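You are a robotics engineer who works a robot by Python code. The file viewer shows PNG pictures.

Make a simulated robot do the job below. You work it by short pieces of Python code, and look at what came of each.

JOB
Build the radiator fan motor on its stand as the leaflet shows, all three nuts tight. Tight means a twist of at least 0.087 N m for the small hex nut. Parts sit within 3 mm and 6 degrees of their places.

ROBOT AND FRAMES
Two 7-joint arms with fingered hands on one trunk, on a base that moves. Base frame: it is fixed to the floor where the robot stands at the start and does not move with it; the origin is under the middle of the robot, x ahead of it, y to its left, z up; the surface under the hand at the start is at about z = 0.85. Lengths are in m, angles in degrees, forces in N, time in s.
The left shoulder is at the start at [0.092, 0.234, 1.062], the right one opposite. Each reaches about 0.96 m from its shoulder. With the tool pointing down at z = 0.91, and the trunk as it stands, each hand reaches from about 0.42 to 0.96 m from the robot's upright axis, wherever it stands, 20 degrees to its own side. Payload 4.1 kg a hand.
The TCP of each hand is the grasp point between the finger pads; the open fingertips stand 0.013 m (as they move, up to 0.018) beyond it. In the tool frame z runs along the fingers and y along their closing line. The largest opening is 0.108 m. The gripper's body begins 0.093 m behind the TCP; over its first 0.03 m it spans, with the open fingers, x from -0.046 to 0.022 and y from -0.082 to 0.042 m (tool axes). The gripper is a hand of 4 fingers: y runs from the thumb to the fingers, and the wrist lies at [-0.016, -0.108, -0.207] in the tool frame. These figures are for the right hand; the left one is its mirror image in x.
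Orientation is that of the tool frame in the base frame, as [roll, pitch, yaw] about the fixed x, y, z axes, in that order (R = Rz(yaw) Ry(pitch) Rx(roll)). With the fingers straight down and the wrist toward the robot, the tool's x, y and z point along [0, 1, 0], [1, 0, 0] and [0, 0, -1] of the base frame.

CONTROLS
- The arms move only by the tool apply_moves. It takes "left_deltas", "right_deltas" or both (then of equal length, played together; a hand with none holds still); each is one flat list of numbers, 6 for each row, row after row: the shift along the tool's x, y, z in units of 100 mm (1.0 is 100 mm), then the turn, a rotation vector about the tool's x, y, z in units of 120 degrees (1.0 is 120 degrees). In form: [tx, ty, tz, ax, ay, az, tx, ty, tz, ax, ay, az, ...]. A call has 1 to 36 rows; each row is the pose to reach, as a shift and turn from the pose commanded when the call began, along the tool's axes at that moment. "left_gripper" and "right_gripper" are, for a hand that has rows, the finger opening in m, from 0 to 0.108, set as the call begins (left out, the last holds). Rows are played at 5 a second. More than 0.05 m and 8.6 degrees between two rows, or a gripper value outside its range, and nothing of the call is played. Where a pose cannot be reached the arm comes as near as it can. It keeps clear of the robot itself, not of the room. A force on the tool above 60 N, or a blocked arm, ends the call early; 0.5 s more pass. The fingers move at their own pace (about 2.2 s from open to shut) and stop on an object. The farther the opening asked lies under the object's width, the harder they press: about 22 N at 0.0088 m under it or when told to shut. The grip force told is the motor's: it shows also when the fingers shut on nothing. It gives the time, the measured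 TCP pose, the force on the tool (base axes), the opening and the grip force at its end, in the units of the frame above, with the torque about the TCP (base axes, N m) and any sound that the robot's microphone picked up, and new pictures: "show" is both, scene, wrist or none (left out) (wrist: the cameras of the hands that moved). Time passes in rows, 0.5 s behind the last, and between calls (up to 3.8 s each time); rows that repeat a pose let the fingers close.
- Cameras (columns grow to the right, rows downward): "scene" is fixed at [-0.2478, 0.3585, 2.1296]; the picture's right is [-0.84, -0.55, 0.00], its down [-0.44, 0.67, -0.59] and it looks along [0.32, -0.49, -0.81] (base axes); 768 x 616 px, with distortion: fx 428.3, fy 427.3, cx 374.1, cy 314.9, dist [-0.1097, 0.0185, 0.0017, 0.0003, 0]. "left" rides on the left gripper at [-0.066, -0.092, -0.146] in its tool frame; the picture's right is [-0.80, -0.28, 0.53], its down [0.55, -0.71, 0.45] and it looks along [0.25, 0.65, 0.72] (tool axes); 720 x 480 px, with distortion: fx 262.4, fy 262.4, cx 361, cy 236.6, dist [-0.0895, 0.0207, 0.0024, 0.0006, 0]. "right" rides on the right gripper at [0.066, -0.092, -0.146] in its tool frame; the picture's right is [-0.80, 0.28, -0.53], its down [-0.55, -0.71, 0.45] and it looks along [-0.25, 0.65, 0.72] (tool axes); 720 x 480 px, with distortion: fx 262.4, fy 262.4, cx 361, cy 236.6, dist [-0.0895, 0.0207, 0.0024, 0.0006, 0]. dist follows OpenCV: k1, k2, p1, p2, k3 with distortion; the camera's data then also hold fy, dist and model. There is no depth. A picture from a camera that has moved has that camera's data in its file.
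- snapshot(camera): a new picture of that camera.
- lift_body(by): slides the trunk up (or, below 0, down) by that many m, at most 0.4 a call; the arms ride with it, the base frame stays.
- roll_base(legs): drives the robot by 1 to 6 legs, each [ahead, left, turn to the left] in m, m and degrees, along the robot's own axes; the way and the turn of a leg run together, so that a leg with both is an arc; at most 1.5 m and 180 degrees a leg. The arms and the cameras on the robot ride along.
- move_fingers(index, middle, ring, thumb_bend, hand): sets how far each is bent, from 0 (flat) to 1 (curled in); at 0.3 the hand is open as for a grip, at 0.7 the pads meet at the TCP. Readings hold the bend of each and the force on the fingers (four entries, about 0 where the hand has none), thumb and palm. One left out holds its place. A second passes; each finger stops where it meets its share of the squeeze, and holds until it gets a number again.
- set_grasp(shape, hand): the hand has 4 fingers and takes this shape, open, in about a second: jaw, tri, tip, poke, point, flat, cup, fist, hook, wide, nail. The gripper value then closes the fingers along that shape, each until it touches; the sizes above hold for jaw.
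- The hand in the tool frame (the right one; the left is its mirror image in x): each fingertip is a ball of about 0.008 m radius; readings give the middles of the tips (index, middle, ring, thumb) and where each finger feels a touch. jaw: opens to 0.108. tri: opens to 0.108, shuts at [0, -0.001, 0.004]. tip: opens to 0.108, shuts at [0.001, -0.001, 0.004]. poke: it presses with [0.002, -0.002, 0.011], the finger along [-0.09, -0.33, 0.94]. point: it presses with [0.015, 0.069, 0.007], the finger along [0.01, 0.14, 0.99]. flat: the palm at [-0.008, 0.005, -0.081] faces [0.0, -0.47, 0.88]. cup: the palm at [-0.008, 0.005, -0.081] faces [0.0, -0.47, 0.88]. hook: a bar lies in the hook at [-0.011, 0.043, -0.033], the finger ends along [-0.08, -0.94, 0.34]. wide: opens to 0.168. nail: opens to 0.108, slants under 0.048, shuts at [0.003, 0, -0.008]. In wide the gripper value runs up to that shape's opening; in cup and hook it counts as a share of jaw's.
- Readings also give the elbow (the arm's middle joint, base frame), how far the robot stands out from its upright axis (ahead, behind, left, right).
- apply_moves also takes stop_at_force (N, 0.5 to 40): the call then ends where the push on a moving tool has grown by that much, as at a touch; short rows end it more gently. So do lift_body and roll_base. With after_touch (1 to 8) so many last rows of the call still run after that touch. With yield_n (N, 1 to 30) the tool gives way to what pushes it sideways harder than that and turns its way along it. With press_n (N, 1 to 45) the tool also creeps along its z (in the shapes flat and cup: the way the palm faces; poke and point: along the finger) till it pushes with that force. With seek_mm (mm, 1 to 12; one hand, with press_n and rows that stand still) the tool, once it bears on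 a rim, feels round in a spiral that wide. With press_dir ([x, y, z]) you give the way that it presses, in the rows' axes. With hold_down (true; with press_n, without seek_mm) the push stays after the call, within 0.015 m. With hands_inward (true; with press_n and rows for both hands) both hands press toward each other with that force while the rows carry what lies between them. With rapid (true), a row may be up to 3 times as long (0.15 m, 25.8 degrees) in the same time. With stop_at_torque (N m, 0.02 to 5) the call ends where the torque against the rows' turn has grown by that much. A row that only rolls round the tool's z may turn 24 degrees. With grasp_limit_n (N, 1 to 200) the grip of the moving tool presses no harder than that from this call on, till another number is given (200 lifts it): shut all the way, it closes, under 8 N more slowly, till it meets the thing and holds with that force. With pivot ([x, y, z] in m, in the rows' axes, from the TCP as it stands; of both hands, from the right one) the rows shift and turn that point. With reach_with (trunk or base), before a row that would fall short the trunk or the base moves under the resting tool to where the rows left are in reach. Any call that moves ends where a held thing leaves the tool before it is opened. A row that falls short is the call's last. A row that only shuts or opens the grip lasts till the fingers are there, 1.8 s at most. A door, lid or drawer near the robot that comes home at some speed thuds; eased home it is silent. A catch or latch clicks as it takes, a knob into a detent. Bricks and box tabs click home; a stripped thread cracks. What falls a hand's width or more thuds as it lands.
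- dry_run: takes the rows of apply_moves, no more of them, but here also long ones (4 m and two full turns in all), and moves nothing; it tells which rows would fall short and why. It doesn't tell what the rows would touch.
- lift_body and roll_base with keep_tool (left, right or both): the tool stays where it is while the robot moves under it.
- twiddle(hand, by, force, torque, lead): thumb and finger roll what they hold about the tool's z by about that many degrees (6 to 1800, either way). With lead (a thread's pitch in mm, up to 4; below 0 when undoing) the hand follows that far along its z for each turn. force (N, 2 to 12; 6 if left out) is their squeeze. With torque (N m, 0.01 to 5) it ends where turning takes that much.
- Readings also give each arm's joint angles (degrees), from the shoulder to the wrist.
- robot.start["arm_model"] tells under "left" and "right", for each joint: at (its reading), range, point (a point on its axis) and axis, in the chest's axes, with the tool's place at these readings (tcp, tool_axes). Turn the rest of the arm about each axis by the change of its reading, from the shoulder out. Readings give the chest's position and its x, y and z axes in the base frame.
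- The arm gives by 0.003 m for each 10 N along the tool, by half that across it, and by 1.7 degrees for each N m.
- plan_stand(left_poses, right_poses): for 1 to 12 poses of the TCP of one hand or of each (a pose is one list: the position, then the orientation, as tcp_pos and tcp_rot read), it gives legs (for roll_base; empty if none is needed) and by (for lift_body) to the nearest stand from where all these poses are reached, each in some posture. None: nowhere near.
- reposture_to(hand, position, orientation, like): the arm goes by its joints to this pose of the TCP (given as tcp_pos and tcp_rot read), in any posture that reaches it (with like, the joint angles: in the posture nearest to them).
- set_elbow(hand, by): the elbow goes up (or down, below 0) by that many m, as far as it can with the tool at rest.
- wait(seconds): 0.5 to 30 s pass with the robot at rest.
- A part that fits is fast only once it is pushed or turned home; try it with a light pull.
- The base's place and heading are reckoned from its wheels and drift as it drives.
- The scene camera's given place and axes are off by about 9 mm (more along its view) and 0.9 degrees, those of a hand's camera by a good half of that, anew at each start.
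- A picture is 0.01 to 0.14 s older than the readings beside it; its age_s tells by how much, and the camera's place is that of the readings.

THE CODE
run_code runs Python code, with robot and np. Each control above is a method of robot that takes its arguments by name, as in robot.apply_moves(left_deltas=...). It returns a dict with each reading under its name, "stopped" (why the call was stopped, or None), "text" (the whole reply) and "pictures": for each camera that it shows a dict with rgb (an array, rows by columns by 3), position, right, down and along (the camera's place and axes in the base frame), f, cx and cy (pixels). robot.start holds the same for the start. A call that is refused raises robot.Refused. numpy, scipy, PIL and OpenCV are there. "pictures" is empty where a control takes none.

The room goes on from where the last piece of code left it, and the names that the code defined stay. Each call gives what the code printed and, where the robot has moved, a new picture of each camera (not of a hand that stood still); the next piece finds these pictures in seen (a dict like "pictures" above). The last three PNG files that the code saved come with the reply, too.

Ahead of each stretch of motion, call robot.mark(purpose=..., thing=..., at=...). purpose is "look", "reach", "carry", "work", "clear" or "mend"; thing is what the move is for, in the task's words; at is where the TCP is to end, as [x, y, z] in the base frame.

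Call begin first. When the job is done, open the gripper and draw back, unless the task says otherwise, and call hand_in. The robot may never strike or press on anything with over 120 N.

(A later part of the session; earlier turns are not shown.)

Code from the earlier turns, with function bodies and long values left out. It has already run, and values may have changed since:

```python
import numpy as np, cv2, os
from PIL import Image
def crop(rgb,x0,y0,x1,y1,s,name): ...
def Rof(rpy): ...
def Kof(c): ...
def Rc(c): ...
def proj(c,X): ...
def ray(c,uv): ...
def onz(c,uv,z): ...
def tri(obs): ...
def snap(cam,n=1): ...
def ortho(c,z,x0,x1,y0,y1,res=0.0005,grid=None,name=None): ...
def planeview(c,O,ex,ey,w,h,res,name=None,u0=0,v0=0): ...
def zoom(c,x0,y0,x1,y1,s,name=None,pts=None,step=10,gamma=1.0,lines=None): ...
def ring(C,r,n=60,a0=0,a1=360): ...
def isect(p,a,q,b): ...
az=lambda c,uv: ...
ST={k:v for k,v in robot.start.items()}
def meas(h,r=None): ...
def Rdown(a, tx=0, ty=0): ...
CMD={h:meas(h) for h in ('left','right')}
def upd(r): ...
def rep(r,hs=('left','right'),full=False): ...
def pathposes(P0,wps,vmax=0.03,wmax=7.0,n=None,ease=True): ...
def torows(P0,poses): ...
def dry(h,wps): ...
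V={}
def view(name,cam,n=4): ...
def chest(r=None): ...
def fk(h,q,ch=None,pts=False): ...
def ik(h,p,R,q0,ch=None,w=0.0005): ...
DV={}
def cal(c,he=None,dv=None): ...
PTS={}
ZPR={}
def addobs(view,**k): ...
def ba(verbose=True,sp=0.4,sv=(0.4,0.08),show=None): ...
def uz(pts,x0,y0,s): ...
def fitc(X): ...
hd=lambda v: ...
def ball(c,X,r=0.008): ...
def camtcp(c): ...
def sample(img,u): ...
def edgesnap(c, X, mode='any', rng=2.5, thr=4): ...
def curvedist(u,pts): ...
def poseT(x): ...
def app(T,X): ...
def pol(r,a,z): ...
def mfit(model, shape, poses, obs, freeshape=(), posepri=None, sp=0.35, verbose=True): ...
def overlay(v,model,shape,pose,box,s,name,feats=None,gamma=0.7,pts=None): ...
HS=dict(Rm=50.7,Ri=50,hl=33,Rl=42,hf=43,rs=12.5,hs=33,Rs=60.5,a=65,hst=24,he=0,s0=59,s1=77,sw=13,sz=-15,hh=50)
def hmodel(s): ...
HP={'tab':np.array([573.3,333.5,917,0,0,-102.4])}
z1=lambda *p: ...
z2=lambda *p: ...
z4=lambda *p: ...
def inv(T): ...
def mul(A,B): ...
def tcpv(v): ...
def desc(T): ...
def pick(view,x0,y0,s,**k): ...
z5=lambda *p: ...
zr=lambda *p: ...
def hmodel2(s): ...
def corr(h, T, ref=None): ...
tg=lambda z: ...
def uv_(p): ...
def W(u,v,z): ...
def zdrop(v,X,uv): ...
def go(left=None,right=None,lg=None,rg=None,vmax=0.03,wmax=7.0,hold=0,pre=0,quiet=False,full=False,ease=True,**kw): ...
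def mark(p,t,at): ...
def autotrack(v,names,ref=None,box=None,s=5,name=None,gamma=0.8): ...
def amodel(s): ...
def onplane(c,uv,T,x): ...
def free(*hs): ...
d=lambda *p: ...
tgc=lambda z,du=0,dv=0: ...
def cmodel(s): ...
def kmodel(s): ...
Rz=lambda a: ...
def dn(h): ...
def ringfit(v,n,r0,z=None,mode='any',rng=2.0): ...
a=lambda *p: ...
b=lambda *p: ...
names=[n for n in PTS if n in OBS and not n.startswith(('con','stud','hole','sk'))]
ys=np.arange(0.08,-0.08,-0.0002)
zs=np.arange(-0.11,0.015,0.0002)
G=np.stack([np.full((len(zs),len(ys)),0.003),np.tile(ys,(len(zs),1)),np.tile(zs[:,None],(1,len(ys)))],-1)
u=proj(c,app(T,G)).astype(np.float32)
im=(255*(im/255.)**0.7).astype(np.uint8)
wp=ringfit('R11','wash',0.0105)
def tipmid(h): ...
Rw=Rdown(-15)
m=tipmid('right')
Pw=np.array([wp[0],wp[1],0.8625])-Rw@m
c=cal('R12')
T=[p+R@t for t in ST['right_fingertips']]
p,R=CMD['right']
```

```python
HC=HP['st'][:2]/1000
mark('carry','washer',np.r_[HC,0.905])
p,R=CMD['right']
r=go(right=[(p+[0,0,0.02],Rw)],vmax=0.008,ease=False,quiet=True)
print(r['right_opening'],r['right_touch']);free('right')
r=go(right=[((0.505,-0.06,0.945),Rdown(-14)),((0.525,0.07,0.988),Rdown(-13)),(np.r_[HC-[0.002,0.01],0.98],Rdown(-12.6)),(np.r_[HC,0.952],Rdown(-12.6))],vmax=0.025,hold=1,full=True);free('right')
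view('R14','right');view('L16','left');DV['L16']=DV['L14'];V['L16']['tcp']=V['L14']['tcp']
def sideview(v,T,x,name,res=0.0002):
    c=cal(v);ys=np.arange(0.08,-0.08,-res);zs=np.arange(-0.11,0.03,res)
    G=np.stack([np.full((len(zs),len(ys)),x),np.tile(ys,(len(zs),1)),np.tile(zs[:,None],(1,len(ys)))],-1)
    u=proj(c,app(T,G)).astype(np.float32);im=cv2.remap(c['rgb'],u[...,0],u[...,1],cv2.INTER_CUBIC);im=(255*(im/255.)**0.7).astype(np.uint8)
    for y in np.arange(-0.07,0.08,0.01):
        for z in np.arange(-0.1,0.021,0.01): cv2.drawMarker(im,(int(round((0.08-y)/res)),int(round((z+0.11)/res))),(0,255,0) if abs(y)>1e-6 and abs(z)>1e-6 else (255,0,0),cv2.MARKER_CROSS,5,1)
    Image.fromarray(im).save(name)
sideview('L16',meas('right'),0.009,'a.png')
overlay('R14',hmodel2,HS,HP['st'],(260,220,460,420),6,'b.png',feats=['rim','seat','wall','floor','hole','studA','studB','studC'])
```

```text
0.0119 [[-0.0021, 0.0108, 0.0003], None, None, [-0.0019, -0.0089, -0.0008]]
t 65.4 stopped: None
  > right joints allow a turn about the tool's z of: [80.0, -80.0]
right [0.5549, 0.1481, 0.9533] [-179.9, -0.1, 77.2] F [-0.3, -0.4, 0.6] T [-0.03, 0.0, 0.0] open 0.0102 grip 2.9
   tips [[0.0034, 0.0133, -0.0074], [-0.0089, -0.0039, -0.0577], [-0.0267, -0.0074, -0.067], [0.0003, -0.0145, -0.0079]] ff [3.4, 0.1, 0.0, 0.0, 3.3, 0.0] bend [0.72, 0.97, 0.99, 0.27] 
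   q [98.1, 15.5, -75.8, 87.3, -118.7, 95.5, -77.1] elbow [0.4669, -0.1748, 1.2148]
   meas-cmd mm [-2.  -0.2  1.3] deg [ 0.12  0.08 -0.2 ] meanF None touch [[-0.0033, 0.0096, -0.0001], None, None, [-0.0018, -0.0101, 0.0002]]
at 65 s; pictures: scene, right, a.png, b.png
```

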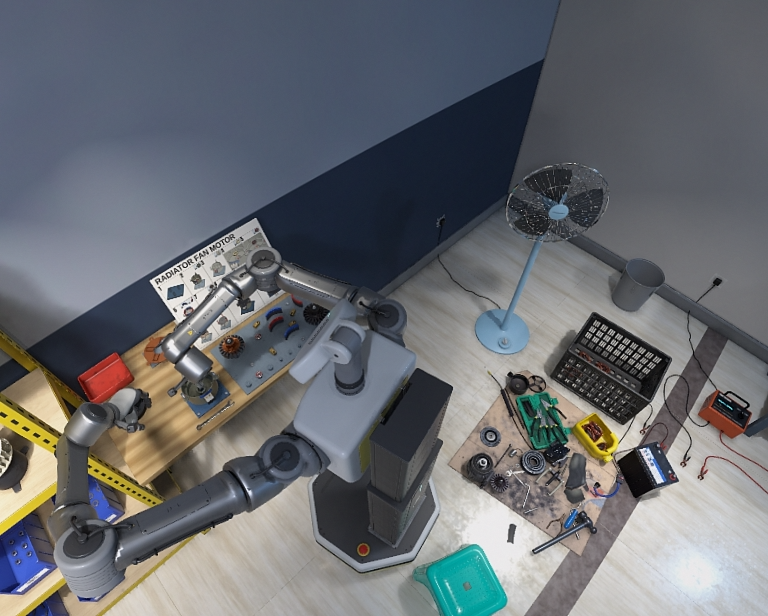

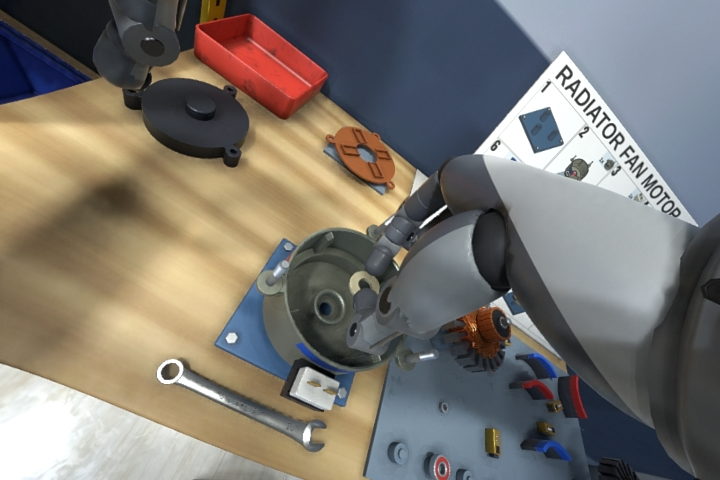

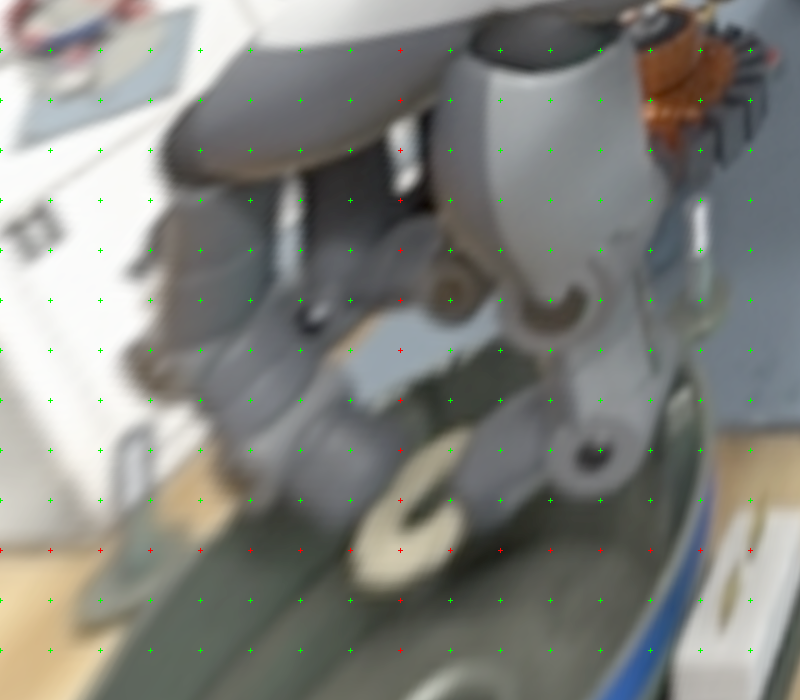

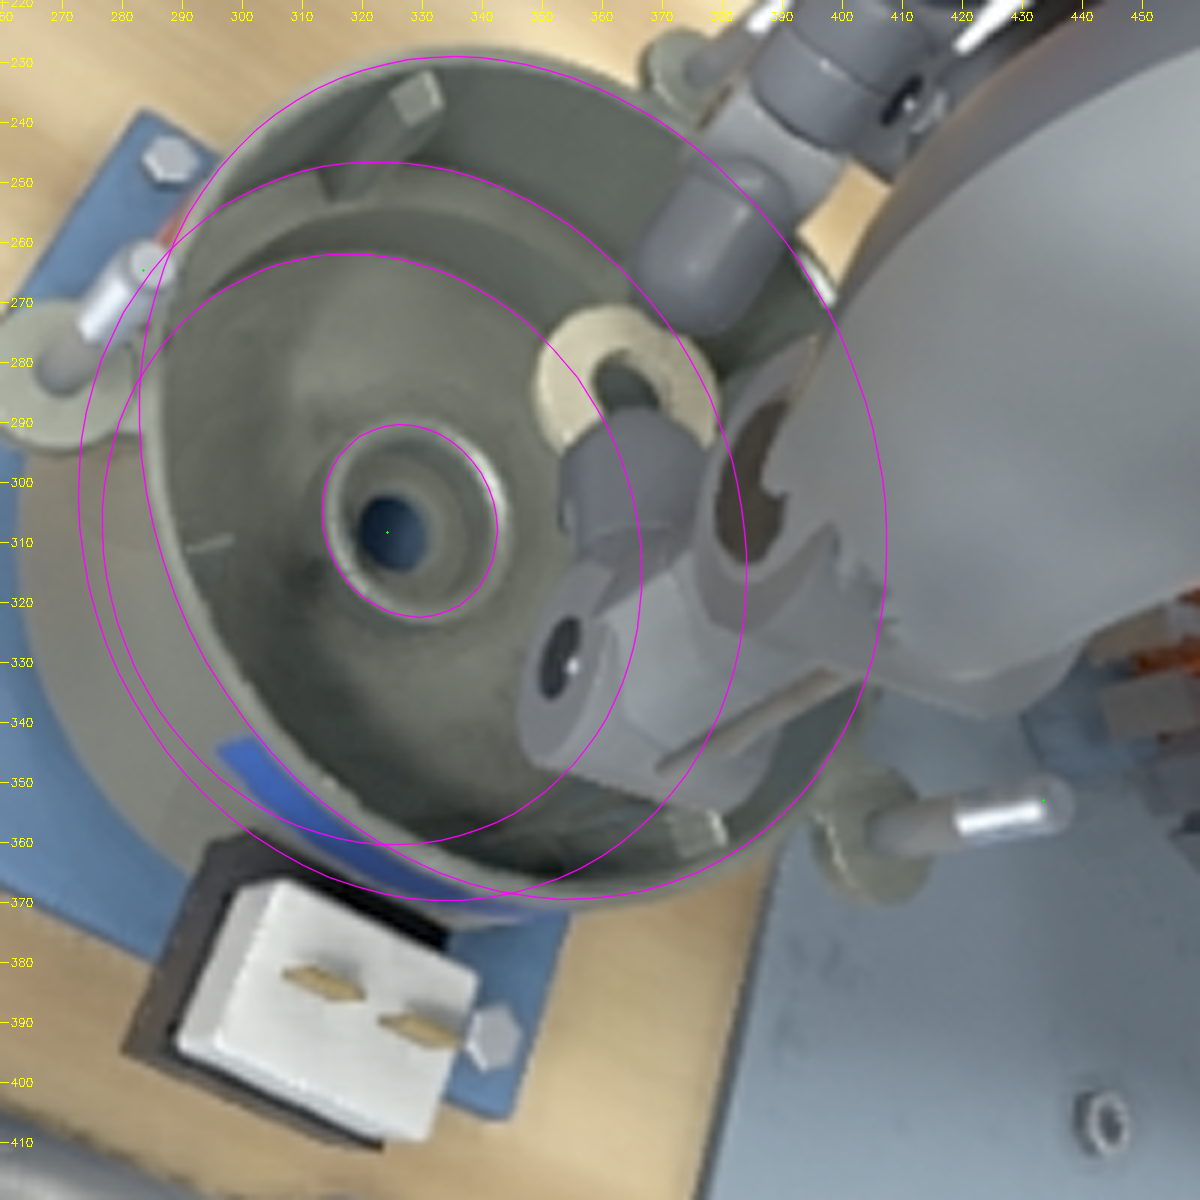

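```python
pick('R14',260,220,6,scrBL=(170,159),plBL=(143,108),scrFR=(493,1039),nutB=(1107,1123))
zoom(V['R14'],340,260,390,310,14,'a.png',gamma=0.7)
u=proj(cal('L16'),meas('right')[0]);print(u)
zoom(V['L16'],int(u[0])-25,int(u[1])-25,int(u[0])+35,int(u[1])+55,12,'b.png',gamma=0.7)
autotrack('R14',names,box=(110,60,420,460),s=3.2,name='c.png',gamma=0.7)
```

```text
[419.7706 163.4565]
at 65 s; pictures: a.png, b.png, c.png
```

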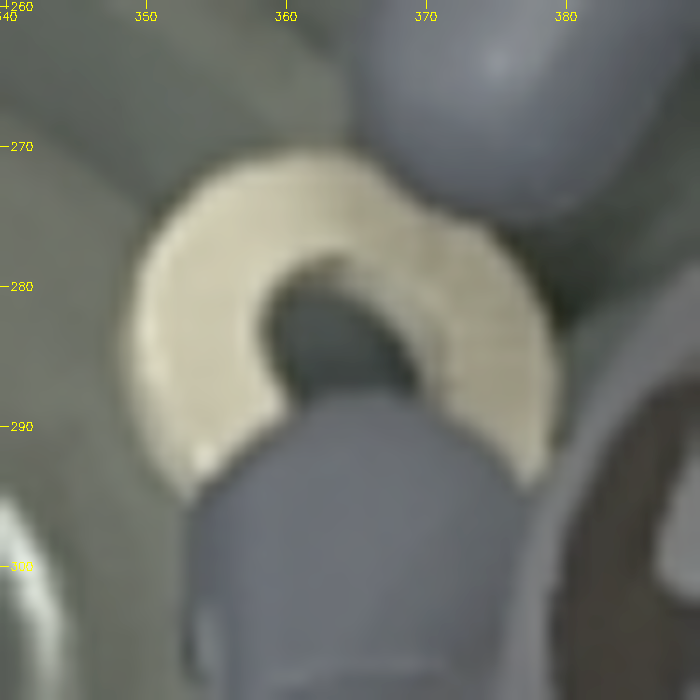

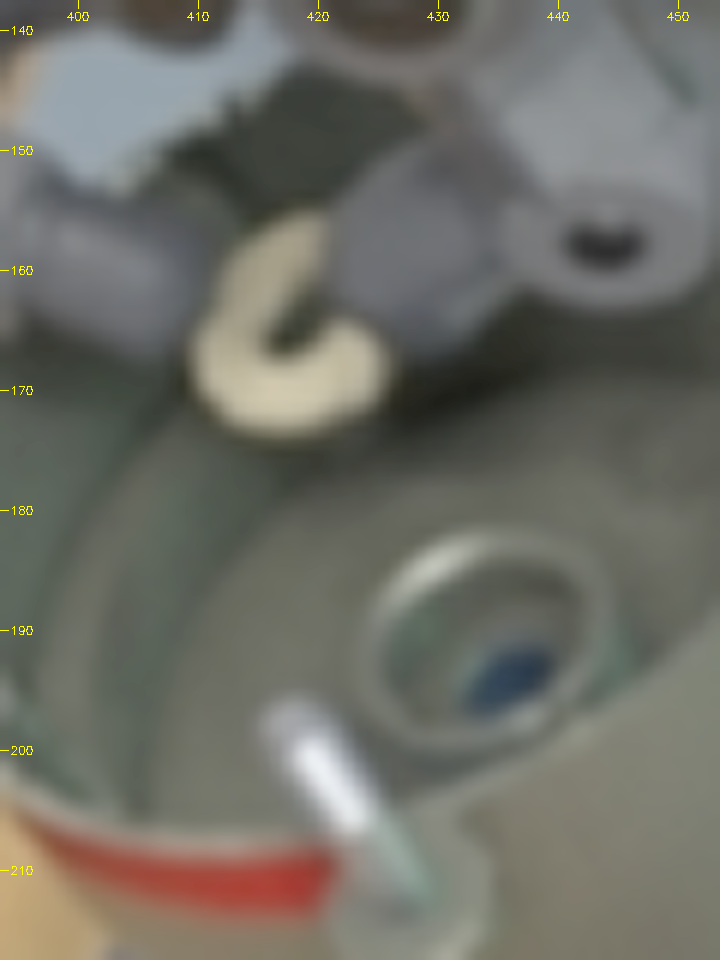

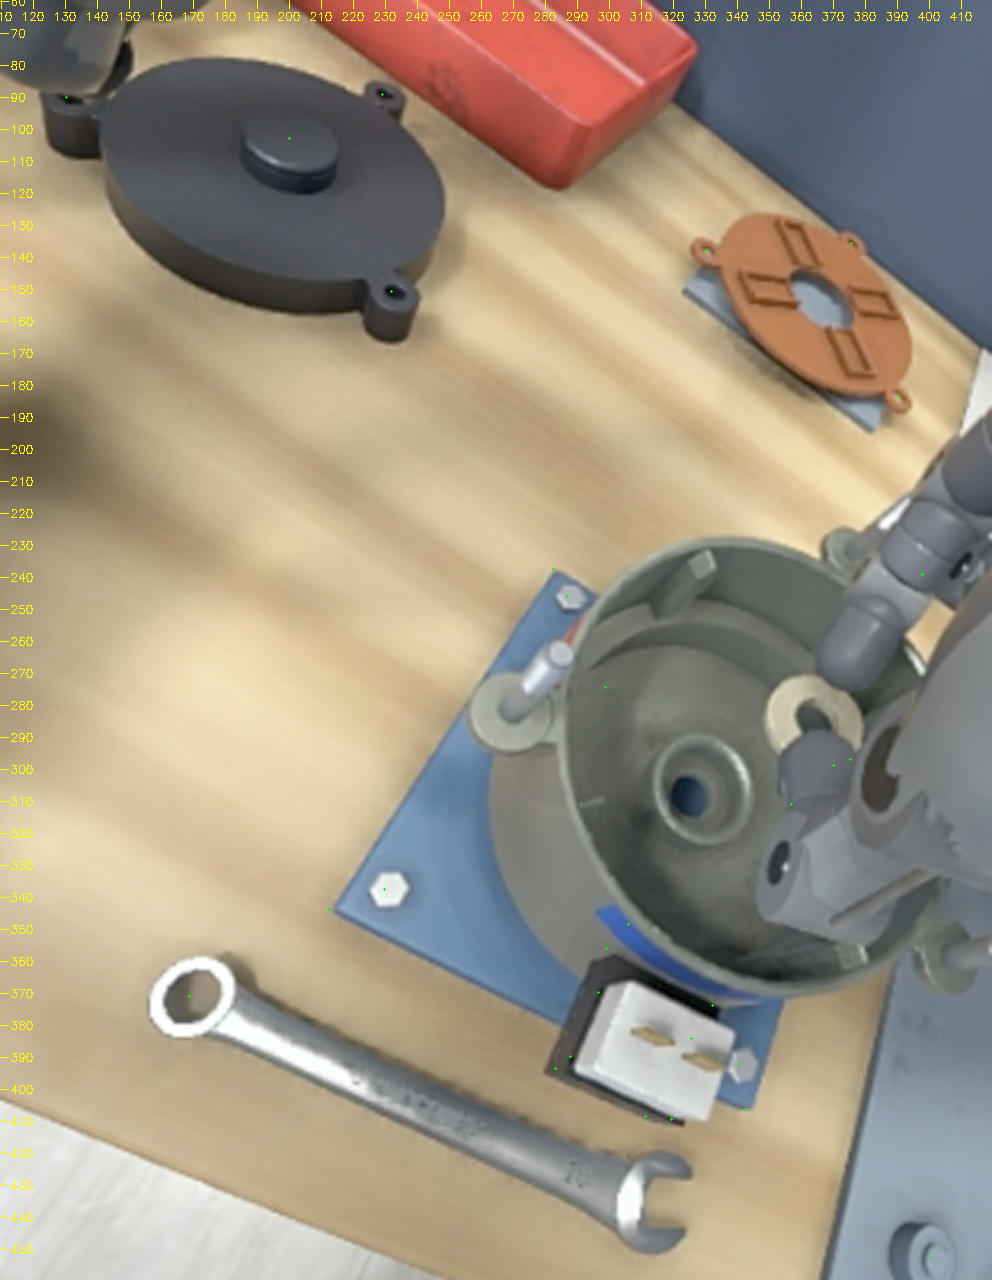

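```python
pick('R14',110,60,3.2,scrFL=(389,889),plFL=(334,910),ringsp=(192,997),covear=(394,293),cov0=(384,96),covboss=(290,140),bpL=(706,250),bpR=(899,397),peg1=(932,1259))
ZPR['mat0']=None;del ZPR['mat0']
ba(verbose=False,show=('cov','bp','wash'));print(DV['R14'])
DV['L16']=DV['L14']
WS=dict(r=10.5,ri=4.5,t=3)
def wmodel(s): return {'o':ring((0,0,0),s['r'],60),'i':ring((0,0,0),s['ri'],40),'ob':ring((0,0,-s['t']),s['r'],60),'ib':ring((0,0,-s['t']),s['ri'],40)}
p,R=tcpv('R14');WP={'h':np.r_[p*1000+[0,0,1],15,0,0]}
a=lambda *p:uz(p,340,260,14);b=lambda *p:uz(p,394,138,12)
mfit(wmodel,WS,WP,[('R14','h','o',a((140,350),(148,280),(185,205),(240,163),(320,150),(500,235),(545,310),(558,390),(545,465))),('R14','h','i',a((262,335),(280,280),(335,253),(285,400))),('R14','h','ib',a((345,288),(395,322),(418,380))),
('L16','h','o',b((193,360),(215,290),(260,230),(310,210),(215,410),(280,433),(345,420),(383,370))),('L16','h','i',b((263,340),(290,356),(320,340)))],posepri={'h':(WP['h'].copy(),[5,5,5,40,40,.01])})
T=mul(inv((p,R)),poseT(WP['h']));print(T[0],'normal in tool',T[1][:,2])
overlay('L16',wmodel,WS,WP['h'],(400,145,440,185),14,'a.png');overlay('R14',wmodel,WS,WP['h'],(340,260,390,310),12,'b.png')
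```

```text
left [-1.44  1.7  -4.87  0.52  0.    0.31] +- [0.48 0.46 0.72 0.08 0.09 0.07]
right [-0.65 -0.05  3.82 -0.04 -0.05 -0.24] +- [0.57 0.57 0.79 0.1  0.09 0.07]
scene [ 5.95 -5.6  -4.93  0.13 -0.1  -0.43] +- [4.83 4.89 4.07 0.18 0.21 0.13]
L10 14 rms 0.33 [-0.51  0.41  0.87 -0.03  0.04  0.11] [('plFR', array([1. , 0.1]))]
L7 17 rms 0.26 [-0.07 -0.32 -0.17  0.03  0.   -0.06] [('plFR', array([-0.1, -1. ]))]
covear [0.696  0.2785 0.8692] [1.1 0.5 1.8]
cov2 [0.7107 0.3879 0.8691] [1.7 1.7 3. ]
cov0 [0.7892 0.321  0.8687] [1.8 0.8 2. ]
bpR [0.7788 0.0734 0.8706] [1.6 1.  2. ]
bpL [0.8036 0.181  0.8698] [1.8 0.5 2. ]
bpB [0.8759 0.108  0.8698] [2.6 1.  2.5]
covboss [0.729  0.3292 0.8792] [1.3 0.8 1.8]
wash [ 0.5136 -0.0836  0.862 ] [0.4 0.4 0.7]
[-0.0249  0.296  -0.0597  0.0123  0.0045  0.0027]
   R14 o 9 mean 0.10 rms 0.32
   R14 i 4 mean 0.12 rms 0.44
   R14 ib 3 mean -0.12 rms 0.18
   L16 o 8 mean 0.36 rms 0.91
   L16 i 3 mean -0.65 rms 0.79
h [556.63 149.76 954.79 -18.22  -1.53  -0.  ] +- [0.41 0.42 0.67 1.84 2.42 0.01]
[ 0.0017  0.0014 -0.0016] normal in tool [ 0.3009 -0.0966 -0.9487]
at 65 s; pictures: a.png, b.png
```

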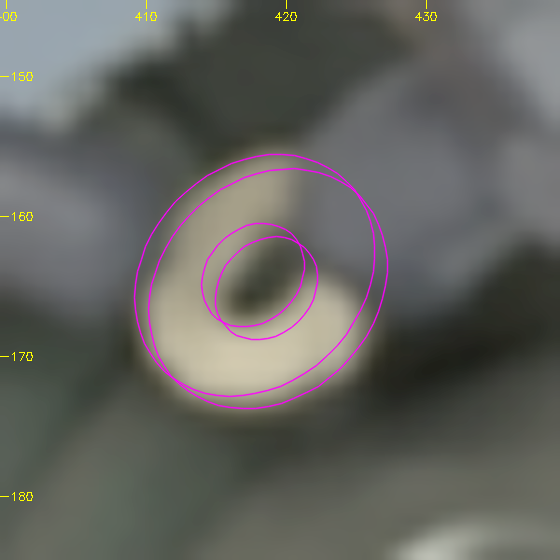

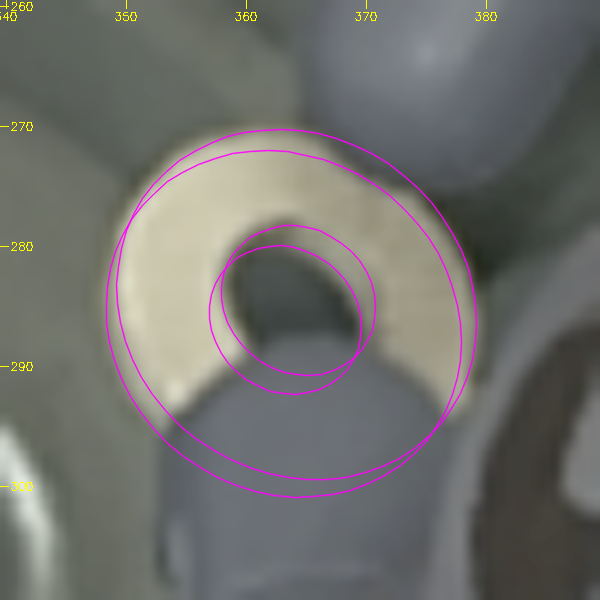

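```python
def autohouse(v,pose,feats=(('rim','ridge'),('seat','ridge')),rng=2.5,mask=None):
    c=cal(v);M=hmodel2(HS);out=[]
    for f,mode in feats:
        u=edgesnap(c,app(poseT(pose),M[f]/1000),mode,rng,thr=12)
        if mask is not None: u=u[mask(u)]
        out.append((v,'st',f,u))
    return out
a=lambda *p:uz(p,260,220,6)
HO7=[('R14','st','rim',a((148,400),(165,280),(215,175),(300,90),(400,52),(500,53),(600,85),(670,125),(160,540),(205,650),(280,760),(370,840),(470,885),(580,900),(690,887),(780,835))),('R14','st','seat',a((330,520),(345,460),(400,428),(460,445),(500,500),(490,575),(440,617),(375,608),(342,570))),
('R14','st','studB',a((152,263))[0]),('R14','st','studA',a((1046,803))[0]),('R14','st','earB',a((62,372))[0]),('R14','st','earA',a((873,836))[0]),('R14','st','hole',a((393,534))[0])]
mfit(hmodel2,HS,HP,HO7,posepri={'st':(np.r_[HP['st'][:3],0,0,HP['st'][5]],[5,5,5,.2,.2,2])})
sR=app(poseT(HP['st']),[0,0,-HS['hs']/1000]);print('seat top centre',sR)
free('right');off=meas('right')[0]-tcpv('R14')[0]
Rd=Rdown(-12.6,-2,0);wc=np.array([0.0012,0.0007,-0.0002])
P=np.r_[sR[:2],0.9085]-Rd@wc+off;print(P)
r=go(right=[(P+[0,0,0.022],Rd),(P,Rd)],vmax=0.005,ease=False,stop_at_force=2,full=True)
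view('R15','right');view('L17','left');DV['L17']=DV['L14'];V['L17']['tcp']=V['L14']['tcp']
zoom(V['R15'],300,220,440,370,7,'a.png',gamma=0.6);zoom(V['L17'],375,110,495,230,8,'b.png',gamma=0.6)
```

```text
R14 rim 16 mean 0.47 rms 0.78
   R14 seat 9 mean -0.01 rms 0.40
   R14 studB 2 [-0.5  0.4]
   R14 studA 2 [0.6 0.6]
   R14 earB 2 [-0.1 -0.5]
   R14 earA 2 [0.6 0.1]
   R14 hole 2 [-0.2 -0.1]
st [556.45 148.7  939.09   0.07   0.14 167.24] +- [0.12 0.13 0.3  0.13 0.12 0.14]
seat top centre [0.5564 0.1488 0.8986]
[0.5554 0.1474 0.9083]
t 67.7 stopped: None
  > right joints allow a turn about the tool's z of: [60.0, -80.0]
right [0.5554, 0.1489, 0.9075] [178.3, -0.3, 77.8] F [0.2, 1.0, 0.5] T [0.0, 0.0, -0.01] open 0.0102 grip 3.0
   tips [[0.0034, 0.0133, -0.0074], [-0.0089, -0.0039, -0.0577], [-0.0267, -0.0074, -0.067], [0.0003, -0.0145, -0.0079]] ff [3.2, 0.1, 0.1, 0.1, 3.3, 0.0] bend [0.72, 0.97, 0.99, 0.27] 
   q [95.6, 13.8, -79.7, 88.0, -123.0, 93.2, -74.0] elbow [0.4693, -0.1689, 1.1894]
   meas-cmd mm [-0.   1.5 -0.8] deg [0.36 0.23 0.4 ] meanF None touch [[-0.0031, 0.0101, 0.0002], None, None, [-0.0024, -0.0103, 0.0004]]
at 68 s; pictures: scene, right, a.png, b.png
```

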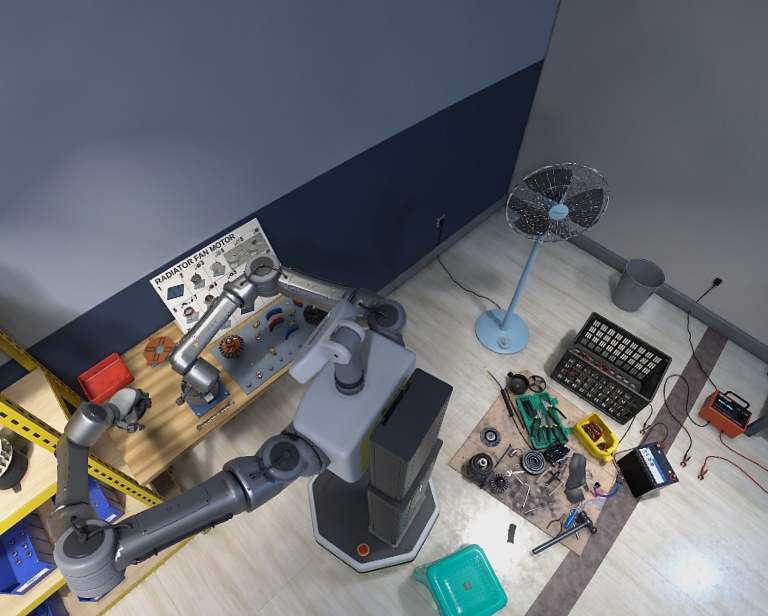

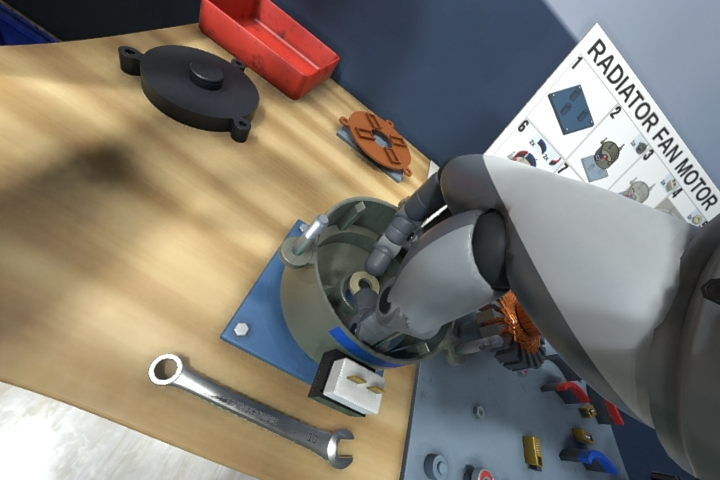

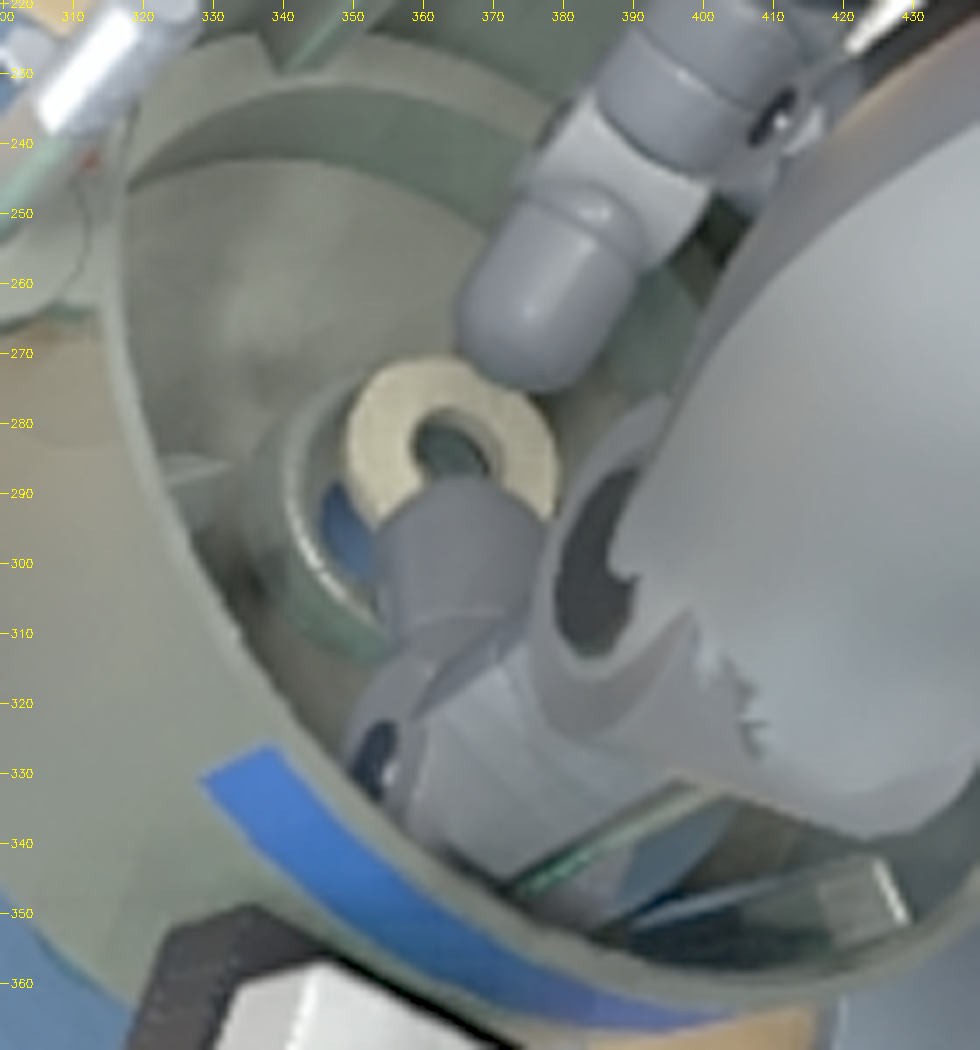

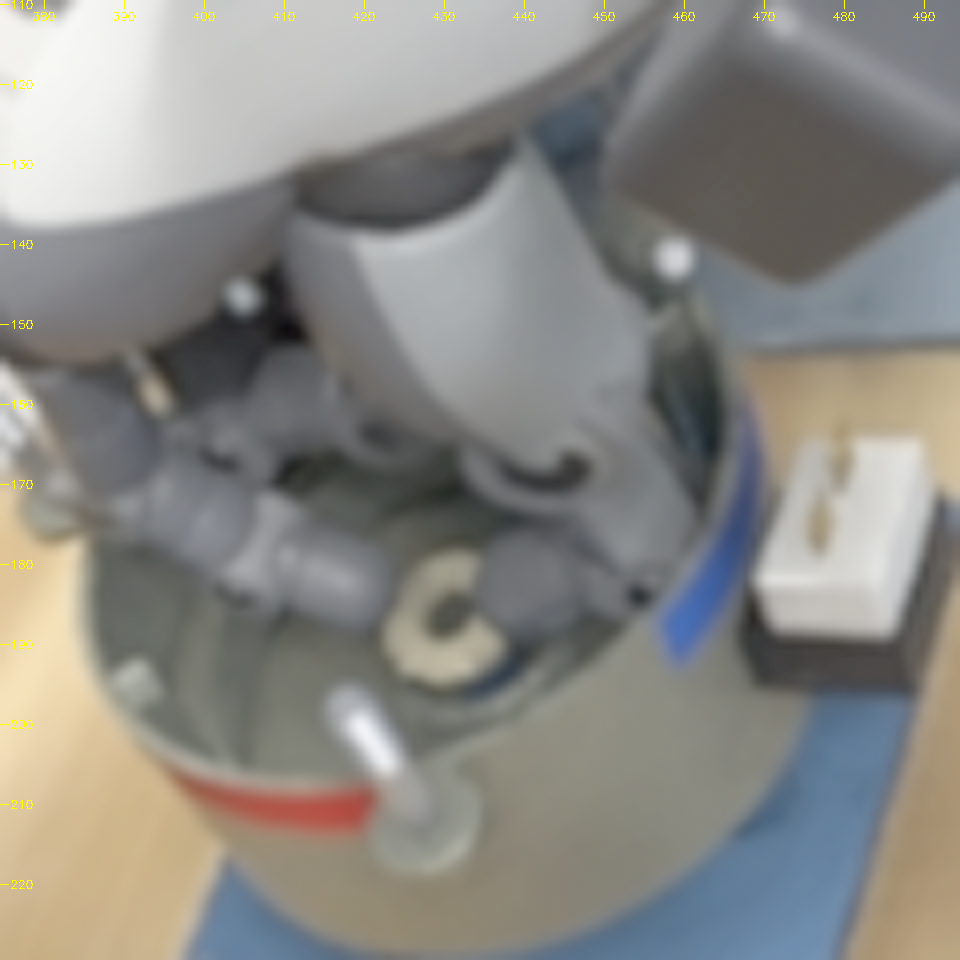

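```python
a=lambda *p:uz(p,300,220,7)
HP['t']=HP['st'].copy()
mfit(hmodel2,HS,HP,[('R15','t','rim',a((112,200),(110,300),(130,420),(175,545),(240,665),(330,780),(440,880),(560,955),(700,995),(820,995),(920,960))),('R15','t','seat',a((300,420),(290,475),(300,540),(335,595),(372,622))),('R15','t','wall',a((180,55),(230,35),(400,45),(520,95))),('R15','t','ledge',a((170,130),(250,92),(330,85),(420,100),(510,140))),('R15','t','floor',a((180,168),(280,157),(380,180),(470,222)))],posepri={'t':(HP['st'].copy(),[3,3,1,.2,.2,.2])})
p,R=meas('right');WP['h2']=np.r_[(p+R@np.array([0.0017,0.001,-0.0016]))*1000,-18,-1,0]
b=lambda *p:uz(p,375,110,8)
mfit(wmodel,WS,WP,[('R15','h2','o',a((348,455),(355,410),(385,372),(430,356),(525,398),(555,450),(555,505))),('R15','h2','i',a((411,450),(422,420),(448,408))),('L17','h2','o',b((385,635),(400,590),(430,558),(455,549),(400,672),(440,686),(480,680),(507,652)))],posepri={'h2':(WP['h2'].copy(),[3,3,1,10,5,.01])})
print('seat',app(poseT(HP['t']),[0,0,-HS['hs']/1000]),'washer mid',app(poseT(WP['h2']),[0,0,-0.0015]))
```

```text
R15 rim 11 mean -0.01 rms 0.49
   R15 seat 5 mean 0.02 rms 0.29
   R15 wall 4 mean -1.02 rms 1.21
   R15 ledge 5 mean 0.53 rms 1.30
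   R15 floor 4 mean 0.36 rms 0.62
t [556.33 148.58 938.81   0.63   0.61 167.24] +- [0.16 0.19 0.35 0.13 0.13 0.2 ]
   R15 o 7 mean -0.06 rms 0.36
   R15 i 3 mean 0.10 rms 0.40
   L17 o 8 mean 0.43 rms 0.59
h2 [556.6  150.73 909.83 -19.65  -2.43   0.  ] +- [0.46 0.42 0.7  2.38 3.02 0.01]
seat [0.5559 0.149  0.8983] washer mid [0.5567 0.1502 0.9084]
at 68 s; pictures: none, as the robot has not moved
```

```python
free('right');p,R=CMD['right']
r=go(right=[(p+[-0.0004,-0.0013,-0.0032],R)],vmax=0.0012,ease=False,stop_at_force=1.5,full=True)
r=go(right=[CMD['right']],rg=0.018,hold=2,full=True)
view('R16','right');view('L18','left');DV['L18']=DV['L14'];V['L18']['tcp']=V['L14']['tcp']
Image.fromarray(np.hstack([zoom(V['R16'],325,245,405,325,8,gamma=0.6),zoom(V['L18'],400,150,480,230,8,gamma=0.6)])).save('a.png')
```

```text
t 68.7 stopped: None
  > right joints allow a turn about the tool's z of: [60.0, -80.0]
right [0.5555, 0.1474, 0.9044] [178.3, -0.3, 77.7] F [-0.6, 0.0, -0.3] T [0.0, 0.02, 0.02] open 0.0108 grip 3.3
   tips [[0.0022, 0.0144, -0.0071], [-0.0089, -0.0039, -0.0577], [-0.0268, -0.0064, -0.0669], [0.0009, -0.0138, -0.0095]] ff [3.3, 0.0, 0.1, 0.0, 3.2, 0.0] bend [0.71, 0.97, 0.99, 0.29] 
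   q [95.4, 13.8, -79.9, 88.4, -123.3, 93.2, -73.7] elbow [0.469, -0.1709, 1.1894]
   meas-cmd mm [ 0.5 -0.2  0.1] deg [ 0.   0.  -0.1] meanF None touch [[-0.0019, 0.0116, 0.0005], None, None, [-0.0008, -0.0086, -0.0004]]
t 70.0 stopped: None
  > right joints allow a turn about the tool's z of: [60.0, -80.0]
right [0.5558, 0.1474, 0.9044] [178.3, -0.3, 77.7] F [0.6, 0.2, -0.3] T [0.03, 0.0, 0.01] open 0.018 grip 0.0
   tips [[0.002, 0.0166, -0.0071], [-0.0093, -0.0042, -0.0521], [-0.0271, -0.008, -0.0608], [0.0013, -0.0168, -0.0092]] ff [0.0, 0.1, 0.0, 0.1, 1.4, 0.1] bend [0.71, 0.94, 0.96, 0.3] 
   q [95.4, 13.8, -79.9, 88.3, -123.3, 93.2, -73.7] elbow [0.469, -0.1709, 1.1894]
   meas-cmd mm [ 0.8 -0.2  0.1] deg [ 0.   0.  -0.1] meanF [0.48, 0.22, -0.27] touch [None, None, None, [-0.0034, -0.0485, -0.017]]
at 70 s; pictures: scene, right, a.png
```

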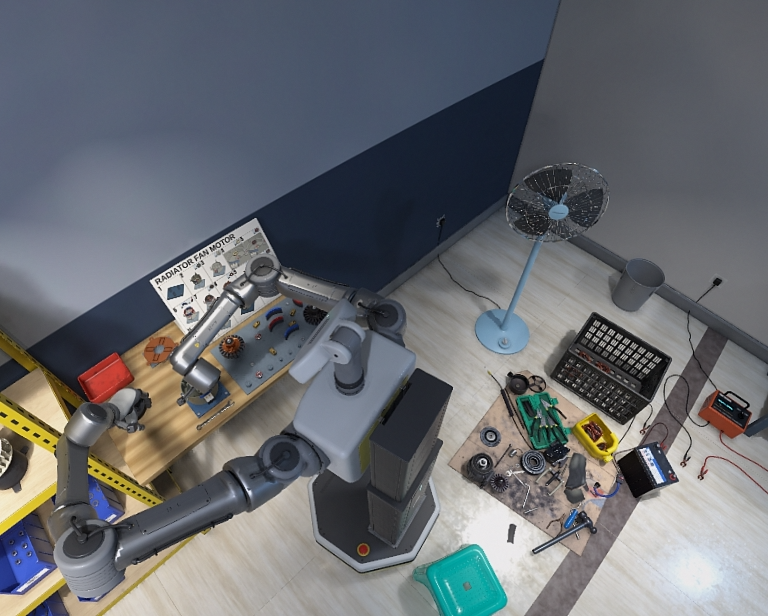

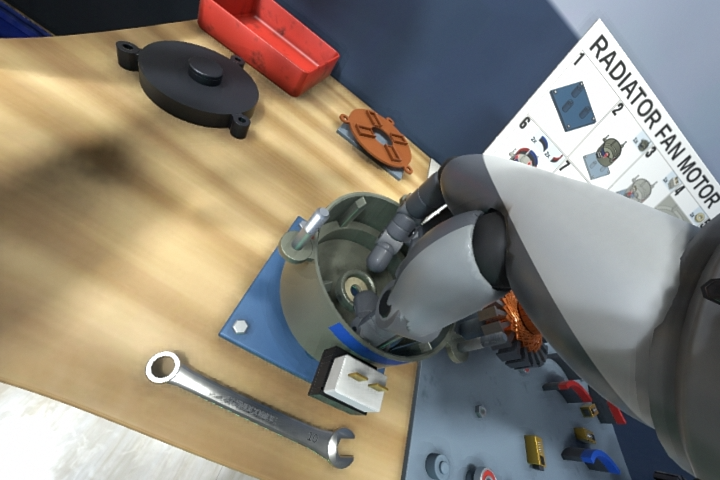

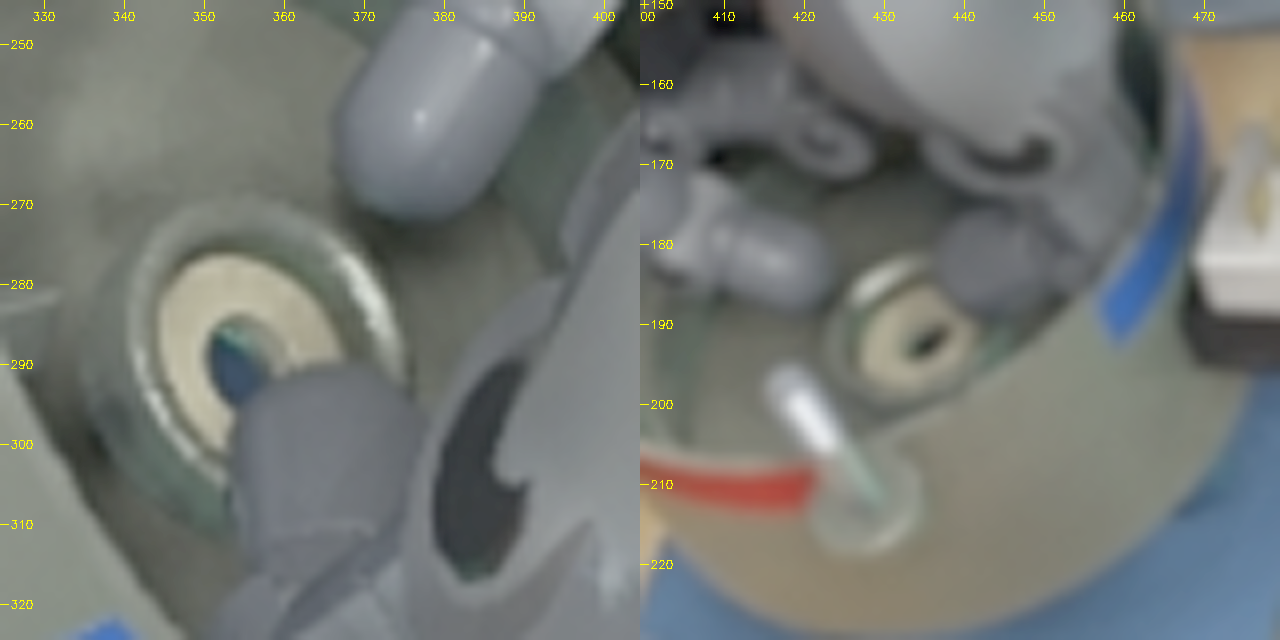

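```python
WP['s']=np.array([556.4,148.8,894,0,0,0.])
a=lambda *p:uz(p,325,245,8);b=lambda *p:uz(np.array(p)-[640,0],400,150,8)
mfit(wmodel,WS,WP,[('R16','s','o',a((160,330),(172,282),(200,258),(240,255),(290,280),(328,330),(170,395),(200,440))),('R16','s','i',a((207,355),(215,325),(240,313))),('L18','s','o',b((858,355),(872,312),(905,288),(935,282),(865,380),(900,392),(945,378),(975,340)))],posepri={'s':(WP['s'].copy(),[3,3,10,10,10,.01])})
p,R=CMD['right'];mark('clear','washer',(0.53,0.09,0.99))
r=go(right=[(p+[0.001,0,0.02],R),(np.r_[HC-[0,0.002],0.972],Rdown(-12)),((0.535,0.11,0.992),Rdown(-5))],vmax=0.02);free('right')
view('R17','right');view('L19','left');DV['L19']=DV['L14'];V['L19']['tcp']=V['L14']['tcp']
B=PTS['brgB'];mark('reach','bearing',B)
r=upd(robot.set_grasp(shape='tip',hand='right'));free('right')
dry('right',[((B[0],B[1],0.91),Rdown(15)),((B[0],B[1],0.875),Rdown(15))])
r=go(right=[((0.48,0.04,0.975),Rdown(8)),((B[0],B[1],0.905),Rdown(15))],rg=0.036,hold=2,full=True);free('right')
view('R18','right')
zoom(V['R17'],255,220,375,340,6,'a.png',gamma=0.6)
autotrack('R18',names,box=(200,130,430,400),s=4.5,name='b.png',gamma=0.7)
```

```text
R16 o 8 mean -0.29 rms 0.43
   R16 i 3 mean 0.55 rms 0.57
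   L18 o 8 mean 0.34 rms 0.44
s [555.96 149.85 897.89   1.91   5.9   -0.  ] +- [0.63 0.62 1.11 1.59 1.39 0.01]
t 71.9 stopped: None
  > right joints allow a turn about the tool's z of: [330.0, -70.0]
right [0.5358, 0.1101, 0.9915] [179.8, 0.2, 84.7] F [-0.7, -0.3, 0.2] T [0.03, 0.01, 0.01] open 0.0192 grip 0.0
   meas-cmd mm [ 0.8  0.1 -0.5] deg [-0.22 -0.18 -0.3 ] meanF None touch None
every row is in reach
right fingertips at the last pose, as now bent (base frame): [[0.503, 0.015, 0.872], [0.445, -0.01, 0.927], [0.446, -0.029, 0.936], [0.39, -0.023, 0.874]]
t 75.3 stopped: None
  > right joints allow a turn about the tool's z of: [290.0, -60.0]
right [0.4451, -0.0009, 0.9066] [-180.0, 0.0, 105.2] F [-0.5, 0.3, 0.3] T [0.01, 0.03, 0.0] open 0.0365 grip 0.1
   tips [[0.0002, 0.0253, 0.0045], [-0.0093, -0.0041, -0.051], [-0.0267, -0.008, -0.0589], [-0.0019, -0.0262, 0.0031]] ff [0.1, 0.0, 0.0, 0.0, 0.0, 0.0] bend [0.56, 0.93, 0.95, 0.57] 
   q [88.2, 39.7, -79.1, 129.9, -127.2, 85.5, -83.6] elbow [0.4581, -0.347, 1.1989]
   meas-cmd mm [-1.3 -0.9  1.6] deg [-0.   0.   0.2] meanF [0.07, 0.07, 0.03] touch None
at 75 s; pictures: scene, right, a.png, b.png
```

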